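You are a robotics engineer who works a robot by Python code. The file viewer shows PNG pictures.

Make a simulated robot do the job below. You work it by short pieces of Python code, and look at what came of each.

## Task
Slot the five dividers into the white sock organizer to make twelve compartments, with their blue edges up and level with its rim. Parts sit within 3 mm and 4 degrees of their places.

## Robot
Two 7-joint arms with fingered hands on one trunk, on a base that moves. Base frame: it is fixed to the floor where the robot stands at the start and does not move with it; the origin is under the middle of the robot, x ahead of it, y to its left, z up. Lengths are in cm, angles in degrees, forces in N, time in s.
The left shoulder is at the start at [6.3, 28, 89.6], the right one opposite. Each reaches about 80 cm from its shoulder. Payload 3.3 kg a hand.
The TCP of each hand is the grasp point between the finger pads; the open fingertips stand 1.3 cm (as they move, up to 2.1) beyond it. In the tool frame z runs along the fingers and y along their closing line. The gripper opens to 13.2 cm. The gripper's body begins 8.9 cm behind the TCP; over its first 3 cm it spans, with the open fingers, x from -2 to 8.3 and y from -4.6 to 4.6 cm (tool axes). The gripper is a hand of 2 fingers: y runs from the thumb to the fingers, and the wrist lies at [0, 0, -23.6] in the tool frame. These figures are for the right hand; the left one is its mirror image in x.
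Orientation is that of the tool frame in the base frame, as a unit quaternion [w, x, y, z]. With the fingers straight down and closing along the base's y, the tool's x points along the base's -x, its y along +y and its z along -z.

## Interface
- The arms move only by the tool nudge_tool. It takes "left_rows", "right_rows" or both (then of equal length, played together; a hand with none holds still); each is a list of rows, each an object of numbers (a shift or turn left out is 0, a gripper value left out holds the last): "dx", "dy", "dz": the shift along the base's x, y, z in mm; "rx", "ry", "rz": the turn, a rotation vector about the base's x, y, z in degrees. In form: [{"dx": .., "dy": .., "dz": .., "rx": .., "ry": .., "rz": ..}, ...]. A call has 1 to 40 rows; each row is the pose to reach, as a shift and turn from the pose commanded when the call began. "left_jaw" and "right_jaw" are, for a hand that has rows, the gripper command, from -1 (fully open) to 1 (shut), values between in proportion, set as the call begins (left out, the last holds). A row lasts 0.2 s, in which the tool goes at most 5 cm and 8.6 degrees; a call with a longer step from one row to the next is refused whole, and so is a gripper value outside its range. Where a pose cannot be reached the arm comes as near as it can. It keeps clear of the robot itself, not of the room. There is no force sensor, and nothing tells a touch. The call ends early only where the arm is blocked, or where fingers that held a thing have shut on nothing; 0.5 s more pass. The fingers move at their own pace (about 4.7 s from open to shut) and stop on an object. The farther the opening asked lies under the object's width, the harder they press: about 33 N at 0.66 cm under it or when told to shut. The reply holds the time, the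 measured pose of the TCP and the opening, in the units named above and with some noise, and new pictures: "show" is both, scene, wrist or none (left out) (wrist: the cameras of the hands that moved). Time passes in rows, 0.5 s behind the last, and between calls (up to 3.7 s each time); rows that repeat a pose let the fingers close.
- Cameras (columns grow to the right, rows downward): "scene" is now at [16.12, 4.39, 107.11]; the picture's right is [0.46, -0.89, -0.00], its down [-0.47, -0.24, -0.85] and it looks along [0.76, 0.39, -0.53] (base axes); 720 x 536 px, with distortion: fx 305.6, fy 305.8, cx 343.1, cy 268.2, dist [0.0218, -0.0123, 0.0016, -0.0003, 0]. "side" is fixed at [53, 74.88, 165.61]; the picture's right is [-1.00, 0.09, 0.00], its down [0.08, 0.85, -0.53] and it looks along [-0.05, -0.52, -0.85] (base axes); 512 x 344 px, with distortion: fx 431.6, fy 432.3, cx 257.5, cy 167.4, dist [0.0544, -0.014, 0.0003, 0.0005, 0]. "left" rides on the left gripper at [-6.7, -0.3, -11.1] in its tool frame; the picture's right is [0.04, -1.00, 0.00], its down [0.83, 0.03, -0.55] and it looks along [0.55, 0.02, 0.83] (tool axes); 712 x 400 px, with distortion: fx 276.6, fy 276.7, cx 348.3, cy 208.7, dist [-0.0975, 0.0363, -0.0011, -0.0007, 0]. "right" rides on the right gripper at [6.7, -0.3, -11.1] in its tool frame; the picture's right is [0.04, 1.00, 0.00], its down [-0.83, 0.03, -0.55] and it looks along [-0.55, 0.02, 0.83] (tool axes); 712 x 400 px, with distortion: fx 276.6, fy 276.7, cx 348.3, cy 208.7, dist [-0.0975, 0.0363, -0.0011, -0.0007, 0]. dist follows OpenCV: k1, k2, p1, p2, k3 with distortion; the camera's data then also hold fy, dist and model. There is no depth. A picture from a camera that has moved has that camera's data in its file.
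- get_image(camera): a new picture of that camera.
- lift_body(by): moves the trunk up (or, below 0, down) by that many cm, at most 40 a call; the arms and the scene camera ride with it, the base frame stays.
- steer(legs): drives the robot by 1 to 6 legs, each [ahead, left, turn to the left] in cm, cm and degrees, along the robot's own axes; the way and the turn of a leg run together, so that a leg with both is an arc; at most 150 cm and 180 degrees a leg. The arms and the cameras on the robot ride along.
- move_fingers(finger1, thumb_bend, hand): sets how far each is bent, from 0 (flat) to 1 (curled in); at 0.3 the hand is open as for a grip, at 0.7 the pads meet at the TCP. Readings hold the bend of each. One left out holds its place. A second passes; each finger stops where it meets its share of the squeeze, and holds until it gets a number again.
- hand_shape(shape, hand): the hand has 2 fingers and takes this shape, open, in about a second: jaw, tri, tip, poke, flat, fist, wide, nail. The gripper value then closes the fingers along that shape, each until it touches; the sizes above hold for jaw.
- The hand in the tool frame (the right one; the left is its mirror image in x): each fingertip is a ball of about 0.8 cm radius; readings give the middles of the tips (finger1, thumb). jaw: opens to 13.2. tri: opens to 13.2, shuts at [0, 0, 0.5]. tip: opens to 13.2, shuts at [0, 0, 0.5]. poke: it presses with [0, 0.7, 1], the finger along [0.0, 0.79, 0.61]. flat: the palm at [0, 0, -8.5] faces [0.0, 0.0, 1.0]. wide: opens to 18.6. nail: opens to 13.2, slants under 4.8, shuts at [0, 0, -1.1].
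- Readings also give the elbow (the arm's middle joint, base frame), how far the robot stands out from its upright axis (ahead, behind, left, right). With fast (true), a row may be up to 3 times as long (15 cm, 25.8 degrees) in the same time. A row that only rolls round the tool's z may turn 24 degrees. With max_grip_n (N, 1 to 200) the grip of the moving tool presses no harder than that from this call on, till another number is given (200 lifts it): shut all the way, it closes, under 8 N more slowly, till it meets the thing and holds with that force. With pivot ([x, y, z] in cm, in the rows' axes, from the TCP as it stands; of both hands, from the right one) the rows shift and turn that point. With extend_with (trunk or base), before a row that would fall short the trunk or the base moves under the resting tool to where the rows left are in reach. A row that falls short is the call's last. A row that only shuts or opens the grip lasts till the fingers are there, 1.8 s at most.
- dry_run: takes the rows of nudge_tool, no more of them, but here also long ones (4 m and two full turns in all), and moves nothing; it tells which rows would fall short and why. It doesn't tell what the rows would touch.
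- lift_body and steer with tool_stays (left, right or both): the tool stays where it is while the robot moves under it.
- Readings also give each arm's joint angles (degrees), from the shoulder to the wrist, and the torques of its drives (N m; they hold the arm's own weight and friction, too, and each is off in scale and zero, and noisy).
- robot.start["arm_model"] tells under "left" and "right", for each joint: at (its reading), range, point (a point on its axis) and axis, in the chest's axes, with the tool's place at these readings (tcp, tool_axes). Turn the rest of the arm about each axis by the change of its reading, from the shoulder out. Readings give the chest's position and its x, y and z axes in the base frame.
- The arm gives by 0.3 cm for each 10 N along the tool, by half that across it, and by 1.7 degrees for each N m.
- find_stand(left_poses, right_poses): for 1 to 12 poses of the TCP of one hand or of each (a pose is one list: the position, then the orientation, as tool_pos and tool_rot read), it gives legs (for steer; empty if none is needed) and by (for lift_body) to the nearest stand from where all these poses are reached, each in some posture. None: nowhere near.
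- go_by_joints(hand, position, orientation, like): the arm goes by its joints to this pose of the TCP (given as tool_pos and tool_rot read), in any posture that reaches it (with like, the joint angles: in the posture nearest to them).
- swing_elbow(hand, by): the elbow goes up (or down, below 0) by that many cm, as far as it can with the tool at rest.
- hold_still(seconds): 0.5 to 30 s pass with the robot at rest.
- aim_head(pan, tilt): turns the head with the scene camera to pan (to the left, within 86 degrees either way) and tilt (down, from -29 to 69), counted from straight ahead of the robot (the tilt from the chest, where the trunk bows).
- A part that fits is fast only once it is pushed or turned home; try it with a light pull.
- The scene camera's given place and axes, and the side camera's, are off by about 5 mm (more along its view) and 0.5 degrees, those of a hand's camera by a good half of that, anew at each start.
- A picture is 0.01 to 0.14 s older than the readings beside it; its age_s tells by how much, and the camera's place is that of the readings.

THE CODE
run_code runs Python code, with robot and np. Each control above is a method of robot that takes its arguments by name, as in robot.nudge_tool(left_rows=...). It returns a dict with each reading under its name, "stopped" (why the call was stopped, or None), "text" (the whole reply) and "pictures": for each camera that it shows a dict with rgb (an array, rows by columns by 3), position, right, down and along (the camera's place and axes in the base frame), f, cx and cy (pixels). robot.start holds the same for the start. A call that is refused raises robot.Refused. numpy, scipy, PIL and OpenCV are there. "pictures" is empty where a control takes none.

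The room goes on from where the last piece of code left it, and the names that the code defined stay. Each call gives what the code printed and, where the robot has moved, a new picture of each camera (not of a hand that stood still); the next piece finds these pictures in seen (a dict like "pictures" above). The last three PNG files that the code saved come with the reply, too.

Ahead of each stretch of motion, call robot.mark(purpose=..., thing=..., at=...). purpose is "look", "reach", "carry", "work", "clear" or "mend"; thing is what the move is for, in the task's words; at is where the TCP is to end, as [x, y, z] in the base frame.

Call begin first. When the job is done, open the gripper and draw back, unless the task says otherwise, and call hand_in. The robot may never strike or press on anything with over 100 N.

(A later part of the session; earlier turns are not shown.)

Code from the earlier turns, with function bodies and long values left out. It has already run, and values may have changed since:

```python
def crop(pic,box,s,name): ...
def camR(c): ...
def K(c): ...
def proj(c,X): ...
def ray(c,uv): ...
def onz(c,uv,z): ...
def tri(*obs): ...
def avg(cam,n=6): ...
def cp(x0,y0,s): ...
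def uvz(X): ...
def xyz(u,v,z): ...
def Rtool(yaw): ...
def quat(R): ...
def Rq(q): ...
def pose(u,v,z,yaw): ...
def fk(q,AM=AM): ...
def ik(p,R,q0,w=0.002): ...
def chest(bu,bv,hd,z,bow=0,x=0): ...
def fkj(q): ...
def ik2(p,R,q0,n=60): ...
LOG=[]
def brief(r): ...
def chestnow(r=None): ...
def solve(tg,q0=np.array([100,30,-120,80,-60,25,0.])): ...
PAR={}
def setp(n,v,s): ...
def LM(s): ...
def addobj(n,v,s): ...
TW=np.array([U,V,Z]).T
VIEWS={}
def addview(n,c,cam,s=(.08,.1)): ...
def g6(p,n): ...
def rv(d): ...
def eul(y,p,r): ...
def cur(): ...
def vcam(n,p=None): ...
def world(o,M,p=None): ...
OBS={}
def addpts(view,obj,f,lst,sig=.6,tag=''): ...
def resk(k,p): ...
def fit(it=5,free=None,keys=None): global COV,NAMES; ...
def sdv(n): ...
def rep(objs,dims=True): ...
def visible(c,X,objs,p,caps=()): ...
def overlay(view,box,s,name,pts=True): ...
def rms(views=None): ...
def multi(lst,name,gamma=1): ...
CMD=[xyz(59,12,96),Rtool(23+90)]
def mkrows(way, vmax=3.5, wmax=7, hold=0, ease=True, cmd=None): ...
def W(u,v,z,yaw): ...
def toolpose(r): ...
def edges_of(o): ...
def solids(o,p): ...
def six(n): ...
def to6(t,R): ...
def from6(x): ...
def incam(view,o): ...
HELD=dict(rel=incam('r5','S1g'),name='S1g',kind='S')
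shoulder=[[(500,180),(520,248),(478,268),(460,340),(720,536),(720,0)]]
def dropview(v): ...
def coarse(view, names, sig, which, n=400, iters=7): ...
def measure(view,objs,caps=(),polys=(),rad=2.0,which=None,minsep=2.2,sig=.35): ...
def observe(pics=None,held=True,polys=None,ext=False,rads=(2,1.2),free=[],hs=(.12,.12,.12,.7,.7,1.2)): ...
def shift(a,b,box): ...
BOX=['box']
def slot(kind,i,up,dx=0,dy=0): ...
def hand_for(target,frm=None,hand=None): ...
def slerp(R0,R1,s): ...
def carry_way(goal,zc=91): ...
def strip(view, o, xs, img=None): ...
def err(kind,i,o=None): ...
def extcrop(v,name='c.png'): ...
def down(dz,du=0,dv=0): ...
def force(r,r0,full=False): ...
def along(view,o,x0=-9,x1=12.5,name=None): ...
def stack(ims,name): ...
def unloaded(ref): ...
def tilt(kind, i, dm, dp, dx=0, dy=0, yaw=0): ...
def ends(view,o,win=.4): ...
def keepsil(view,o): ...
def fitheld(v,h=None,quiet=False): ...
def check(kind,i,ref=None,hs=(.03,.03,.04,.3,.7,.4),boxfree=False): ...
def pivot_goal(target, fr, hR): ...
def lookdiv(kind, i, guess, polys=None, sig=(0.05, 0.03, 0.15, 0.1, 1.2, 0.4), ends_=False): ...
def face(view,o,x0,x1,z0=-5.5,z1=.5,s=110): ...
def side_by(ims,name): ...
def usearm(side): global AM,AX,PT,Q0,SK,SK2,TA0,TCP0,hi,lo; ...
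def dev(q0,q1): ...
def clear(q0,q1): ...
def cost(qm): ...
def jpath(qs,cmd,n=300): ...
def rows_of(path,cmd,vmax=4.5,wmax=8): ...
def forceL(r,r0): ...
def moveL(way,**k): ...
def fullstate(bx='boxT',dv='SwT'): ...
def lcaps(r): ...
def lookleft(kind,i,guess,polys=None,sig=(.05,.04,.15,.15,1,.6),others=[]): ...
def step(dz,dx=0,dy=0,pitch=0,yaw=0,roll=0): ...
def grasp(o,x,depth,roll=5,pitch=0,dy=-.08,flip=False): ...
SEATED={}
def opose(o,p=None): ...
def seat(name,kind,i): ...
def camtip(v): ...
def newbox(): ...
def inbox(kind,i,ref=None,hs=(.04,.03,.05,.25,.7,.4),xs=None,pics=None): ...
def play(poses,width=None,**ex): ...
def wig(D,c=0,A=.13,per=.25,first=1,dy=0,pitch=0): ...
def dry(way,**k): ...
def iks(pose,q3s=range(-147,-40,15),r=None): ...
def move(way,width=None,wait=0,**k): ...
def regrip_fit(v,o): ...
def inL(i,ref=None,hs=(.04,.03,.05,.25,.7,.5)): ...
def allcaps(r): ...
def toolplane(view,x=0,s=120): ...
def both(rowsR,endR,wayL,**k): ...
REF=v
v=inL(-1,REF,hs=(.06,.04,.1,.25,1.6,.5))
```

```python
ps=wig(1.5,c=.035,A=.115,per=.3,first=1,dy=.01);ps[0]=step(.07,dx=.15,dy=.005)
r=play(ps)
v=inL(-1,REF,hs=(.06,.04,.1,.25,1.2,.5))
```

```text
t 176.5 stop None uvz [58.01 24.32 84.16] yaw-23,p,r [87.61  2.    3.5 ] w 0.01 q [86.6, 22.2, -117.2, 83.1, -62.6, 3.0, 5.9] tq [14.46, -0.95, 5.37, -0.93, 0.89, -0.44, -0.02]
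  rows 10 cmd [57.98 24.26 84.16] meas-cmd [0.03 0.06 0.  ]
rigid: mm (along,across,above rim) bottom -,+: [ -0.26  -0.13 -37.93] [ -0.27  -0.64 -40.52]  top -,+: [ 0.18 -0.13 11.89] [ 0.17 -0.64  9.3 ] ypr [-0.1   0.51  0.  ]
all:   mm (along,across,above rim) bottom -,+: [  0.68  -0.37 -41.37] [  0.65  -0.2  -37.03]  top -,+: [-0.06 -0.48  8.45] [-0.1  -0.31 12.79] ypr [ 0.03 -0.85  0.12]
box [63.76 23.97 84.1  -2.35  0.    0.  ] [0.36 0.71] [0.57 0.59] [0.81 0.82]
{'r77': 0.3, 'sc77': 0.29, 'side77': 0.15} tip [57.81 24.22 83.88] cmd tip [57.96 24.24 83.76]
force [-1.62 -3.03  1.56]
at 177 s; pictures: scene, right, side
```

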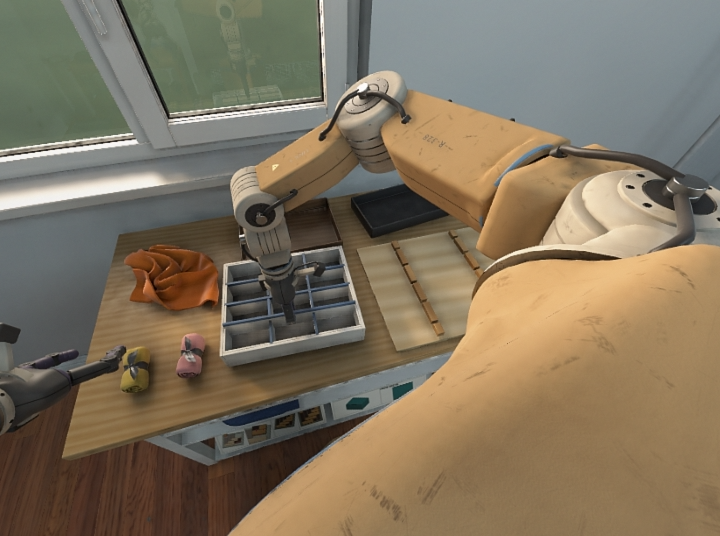

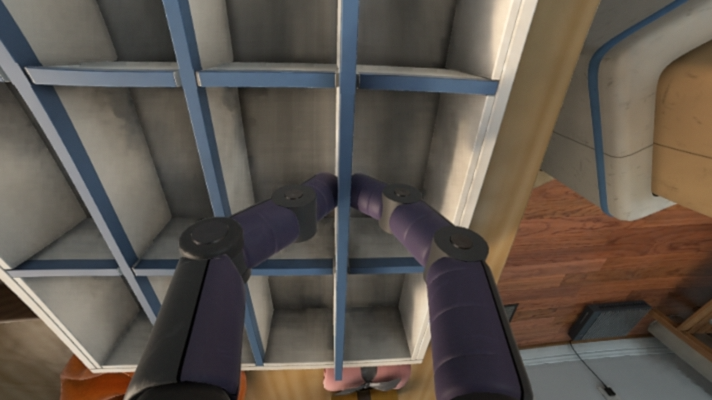

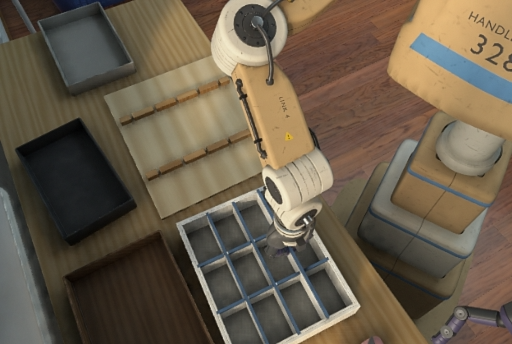

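```python
ps=wig(.87,c=-.035,A=.12,per=.29,first=-1,dy=.055)+[step(1.1,dx=-.015,dy=.055),step(1.28,dx=-.025,dy=.055)];ps[0]=step(.01,dx=-.18,dy=.05);ps[1]=step(.26,dx=-.06,dy=.055)
r=play(ps)
HELD.update(rel=incam('r75','Lh75'),name='Lh75')
v=inL(-1,REF,hs=(.04,.04,.05,.25,.5,.5))
pl=avg('left',4);crop(pl,(412,0,712,200),4,'a.png')
```

```text
t 178.3 stop None uvz [58.01 24.27 83.11] yaw-23,p,r [87.77  1.87  3.31] w 0.01 q [85.1, 21.8, -117.6, 81.9, -61.5, 2.3, 5.1] tq [11.01, -0.72, 3.11, -0.43, 0.14, -0.03, -0.07]
  rows 8 cmd [57.93 24.23 82.88] meas-cmd [0.08 0.04 0.23]
rigid: mm (along,across,above rim) bottom -,+: [  0.6    0.99 -50.42] [  0.6   -0.2  -50.41]  top -,+: [ 0.6   1.15 -0.6 ] [ 0.59 -0.05 -0.59] ypr [-0.23 -0.   -0.18]
all:   mm (along,across,above rim) bottom -,+: [  1.88   2.57 -54.79] [  1.71   0.8  -45.02]  top -,+: [ 0.2   1.32 -5.01] [ 0.03 -0.45  4.75] ypr [-0.35 -1.92  1.45]
box [63.75 23.97 84.1  -2.34  0.    0.  ] [0.5  0.71] [0.74 0.75] [0.66 0.67]
{'r78': 0.37, 'side78': 0.12} tip [57.71 24.24 82.8 ] cmd tip [57.9  24.22 82.48]
force [ 0.21 -0.3   7.73]
at 178 s; pictures: scene, right, side, a.png
```

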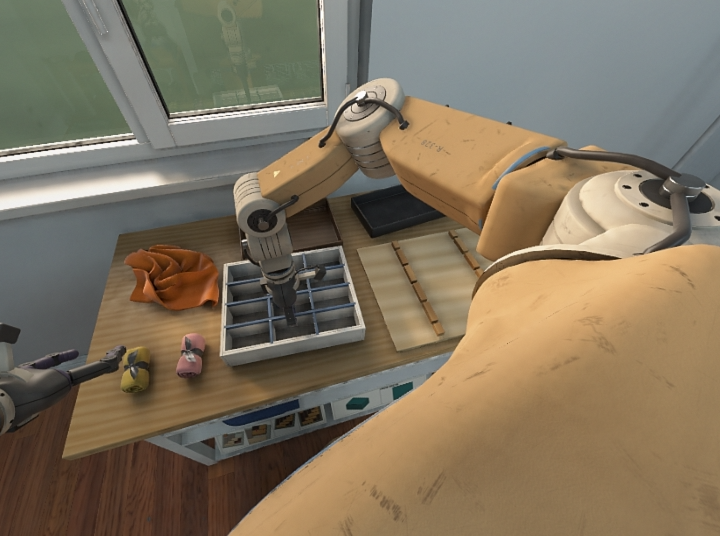

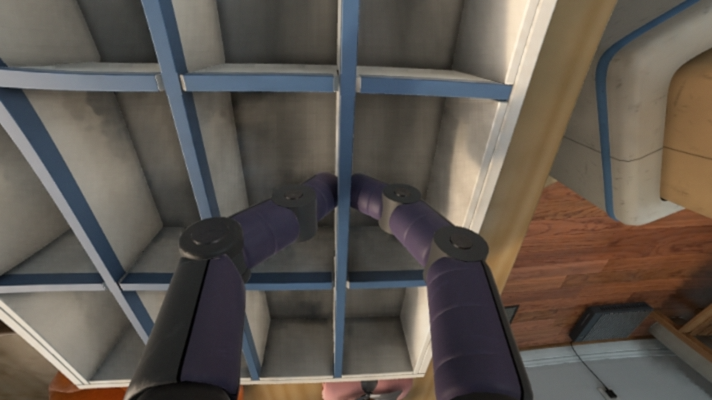

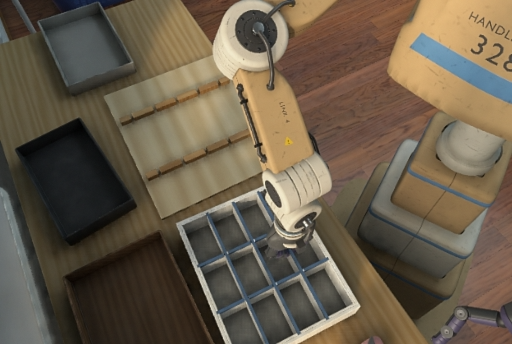

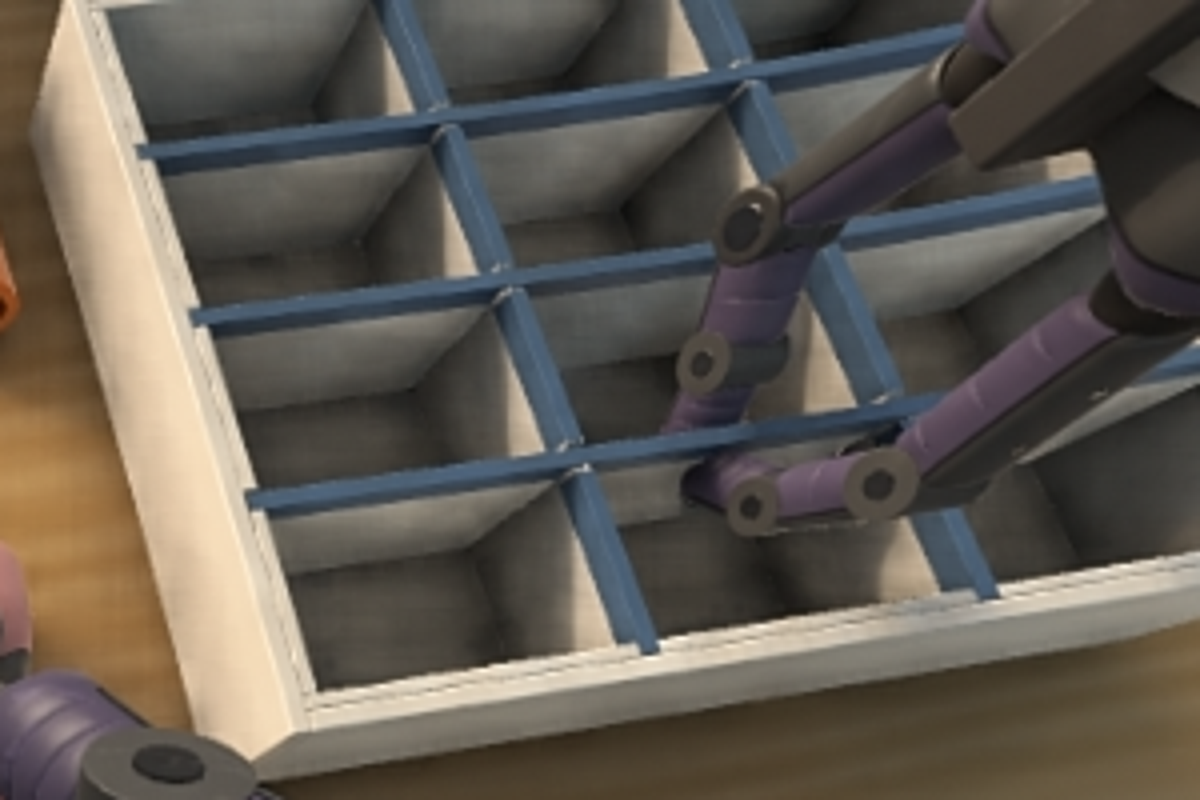

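```python
end=(xyz(52,3,102),CMD[1]);way=[step(-3.5),(CMD[0]+TW@[-.5,-1.5,7],CMD[1]),end]
d=robot.dry_run(right_rows=mkrows(way))['text'];print(d[:250])
if not d.startswith('every row'):
    end=(xyz(54,0,98),TW@rv([0,-12,0])@TW.T@CMD[1]);way[-1]=end;d=robot.dry_run(right_rows=mkrows(way))['text'];print(d[:250])
assert d.startswith('every row')
robot.mark(purpose='clear',thing='third long divider',at=[float(x) for x in end[0]])
r=move([tuple(CMD)],width=2.6);seat('Linm','L',-1)
r=move(way)
```

```text
every row is in reach
right fingertips at the last pose, as now bent (base frame): [[46.0, 22.8, 101.5], [47.5, 23.3, 101.6]]
t 179.6 stop None uvz [57.98 24.3  82.95] yaw-23,p,r [87.77  1.87  3.31] w 2.74 q [84.8, 21.7, -117.7, 81.6, -61.3, 2.2, 5.0] tq [13.89, 0.17, 4.45, -0.13, -0.08, -0.02, 0.01]
  rows 1 cmd [57.93 24.23 82.88] meas-cmd [0.05 0.06 0.07] tips [[-0.03, 2.18, 0.49], [-0.04, -2.23, 0.35]] chest [3.16, 26.72, 127.76]
t 182.2 stop None uvz [ 52.17   2.88 102.02] yaw-23,p,r [87.76  1.71  3.28] w 2.68 q [133.3, 68.4, -127.3, 141.3, -81.6, 15.1, 12.8] tq [5.98, -5.64, 4.3, -1.14, -0.12, 0.1, -0.07]
  rows 11 cmd [ 52.   3. 102.] meas-cmd [ 0.17 -0.12  0.02] tips [[0.04, 2.09, 0.63], [-0.04, -2.23, 0.35]] chest [3.08, 26.46, 127.66]
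at 182 s; pictures: scene, right, side
```

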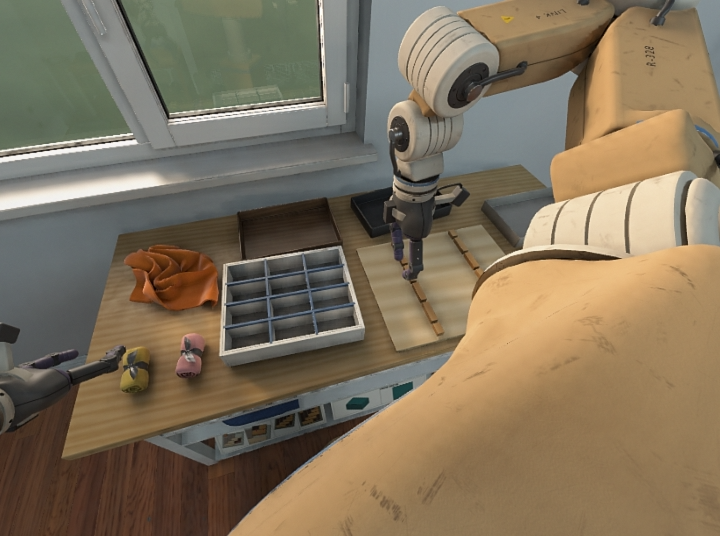

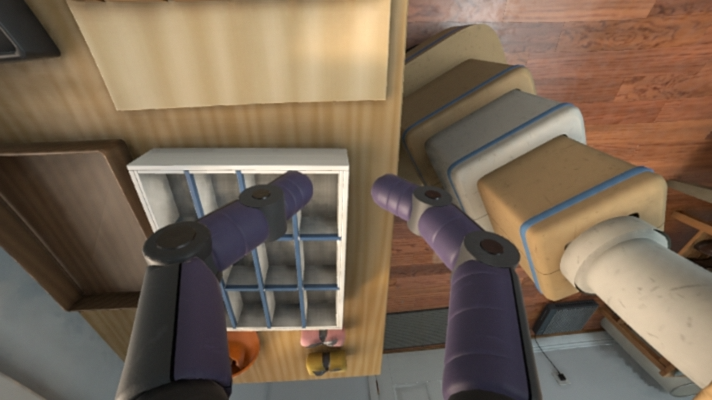

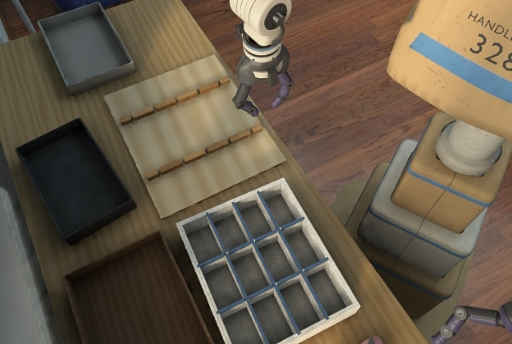

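```python
b=BOX[0];addview('lF',avg('left',6),'left',(.3,.4));addview('sideF',avg('side',6),'side');addview('scF',avg('scene',6),'scene')
for j,x in enumerate(g6(cur(),'vl49')): PAR[f'vlF.{j}'][0]=x
names=[]
for nme,(k,i) in SEATED.items():
    o=f'{k}fin{i+1}';addobj(o,to6(*slot(k,i,0)),[.04,.04,.5,.15,2,.7]);names.append((o,k,i))
O=[b]+[n[0] for n in names];vs={'lF':dict(polys=[[(400,160),(440,160),(570,225),(580,400),(400,400)]]),'sideF':dict(caps=allcaps(LOG[-1])),'scF':dict(polys=shoulder)}
measure('lF',O,which=[],**vs['lF']);print(coarse('lF',six('vlF'),[.2]*3+[.3]*3,O,n=600,iters=9))
for rad in(2,1.5,1.2):
    for w,a in vs.items(): measure(w,O,rad=rad,**a)
    fit(3,six('vlF')+six('vscF')+sum([six(n[0]) for n in names],[]),[k for k in OBS if k[0] in vs])
for o,k,i in names: print(o,end=' ');err(k,i,o)
overlay('lF',(412,0,712,200),4,'a.png');crop(VIEWS['scF']['c'],(205,235,375,375),7,'b.png')
s0=robot.start['pictures']['side'];multi([(s0,(0,0,400,344),2),(VIEWS['sideF']['c'],(0,0,400,344),2)],'c.png')
```

```text
(np.float64(0.42365991249052015), np.float64(0.6773192740665552))
Sfin2 mm (along,across,above rim) bottom -,+: [ -0.04  -1.54 -50.03] [ -0.04  -1.02 -49.92]  top -,+: [-0.07 -0.29 -0.23] [-0.07  0.24 -0.12] ypr [ 0.13 -0.03 -1.45]
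Sfin0 mm (along,across,above rim) bottom -,+: [ -0.18  -1.36 -49.66] [ -0.18  -0.82 -49.46]  top -,+: [-0.22 -0.14  0.14] [-0.22  0.39  0.34] ypr [ 0.13 -0.05 -1.4 ]
Lfin2 mm (along,across,above rim) bottom -,+: [  0.14   0.26 -49.36] [  0.14   0.31 -50.01]  top -,+: [0.25 0.16 0.46] [ 0.25  0.2  -0.19] ypr [0.01 0.13 0.13]
Lfin1 mm (along,across,above rim) bottom -,+: [  0.06   0.09 -49.55] [  0.06   0.18 -50.09]  top -,+: [0.15 0.31 0.27] [ 0.15  0.4  -0.27] ypr [ 0.02  0.11 -0.25]
Lfin0 mm (along,across,above rim) bottom -,+: [  0.09   0.48 -49.69] [  0.09   0.75 -50.04]  top -,+: [0.15 0.34 0.13] [ 0.15  0.61 -0.22] ypr [0.05 0.07 0.17]
at 182 s; pictures: a.png, b.png, c.png
```

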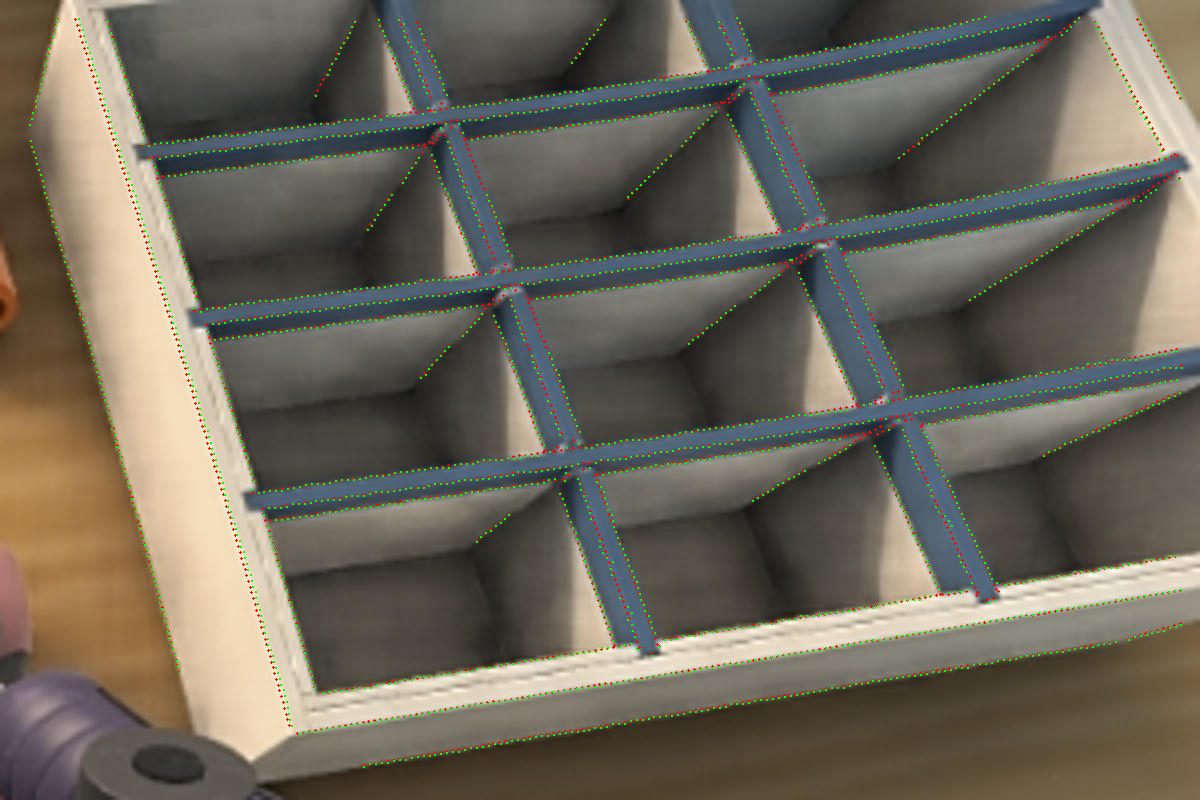

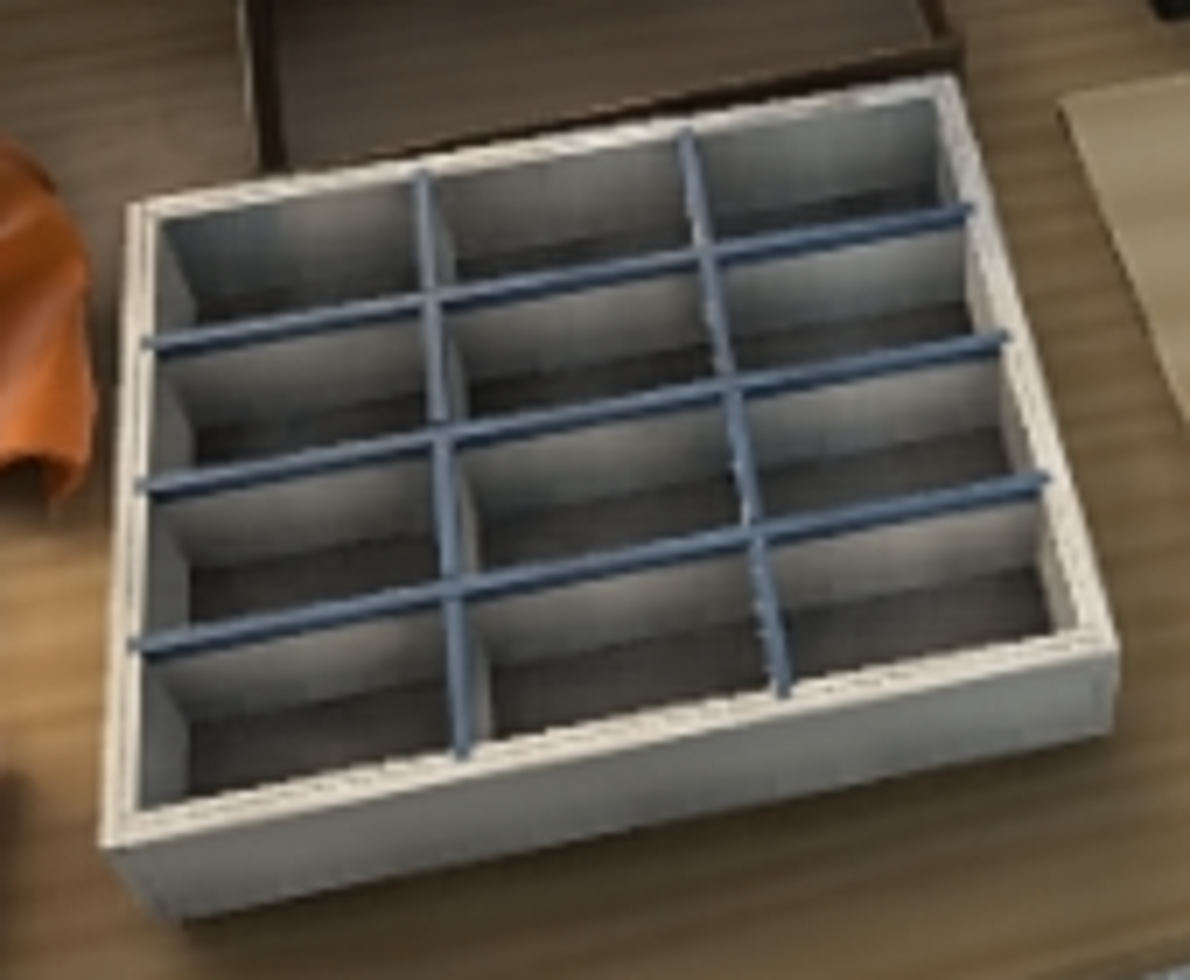

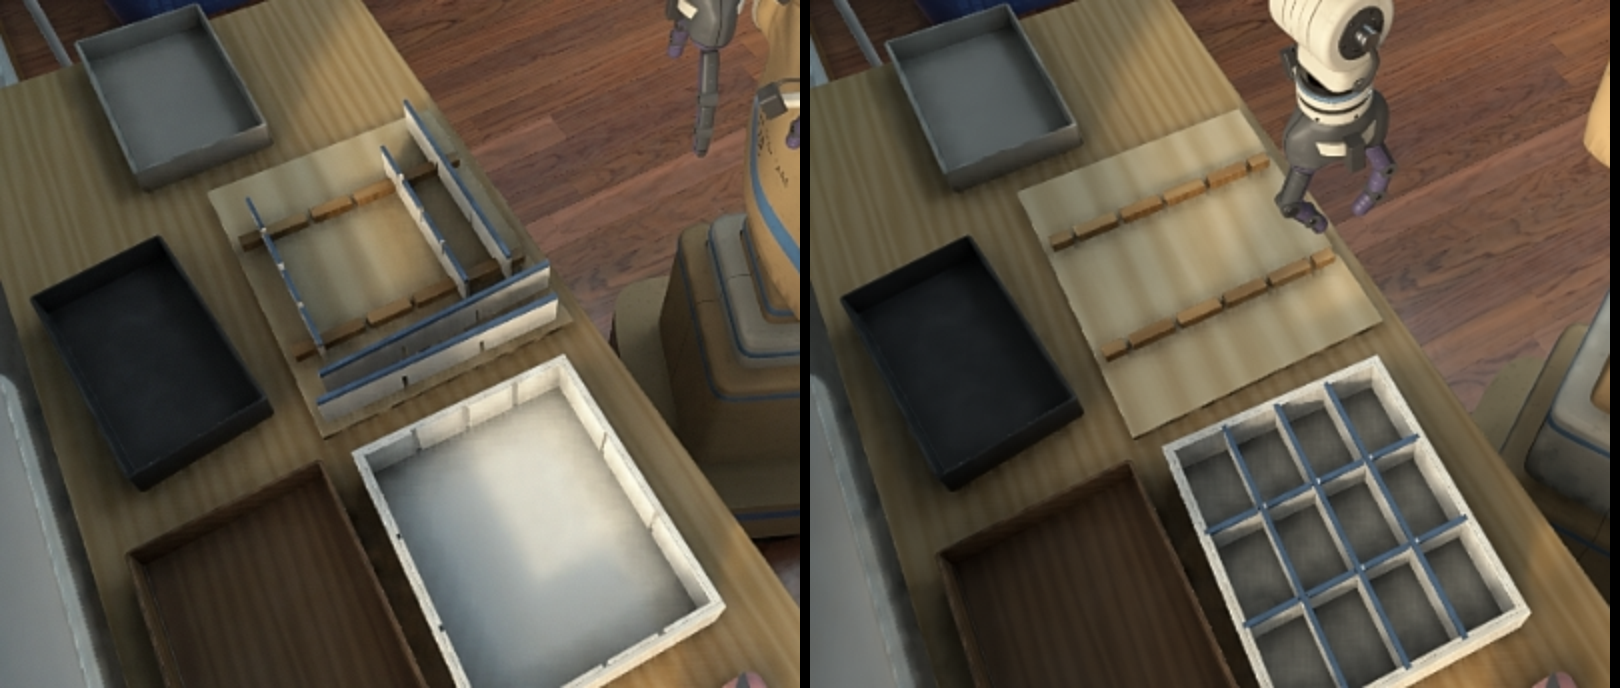

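Request:
hand_in()

```text
Handed in.
```

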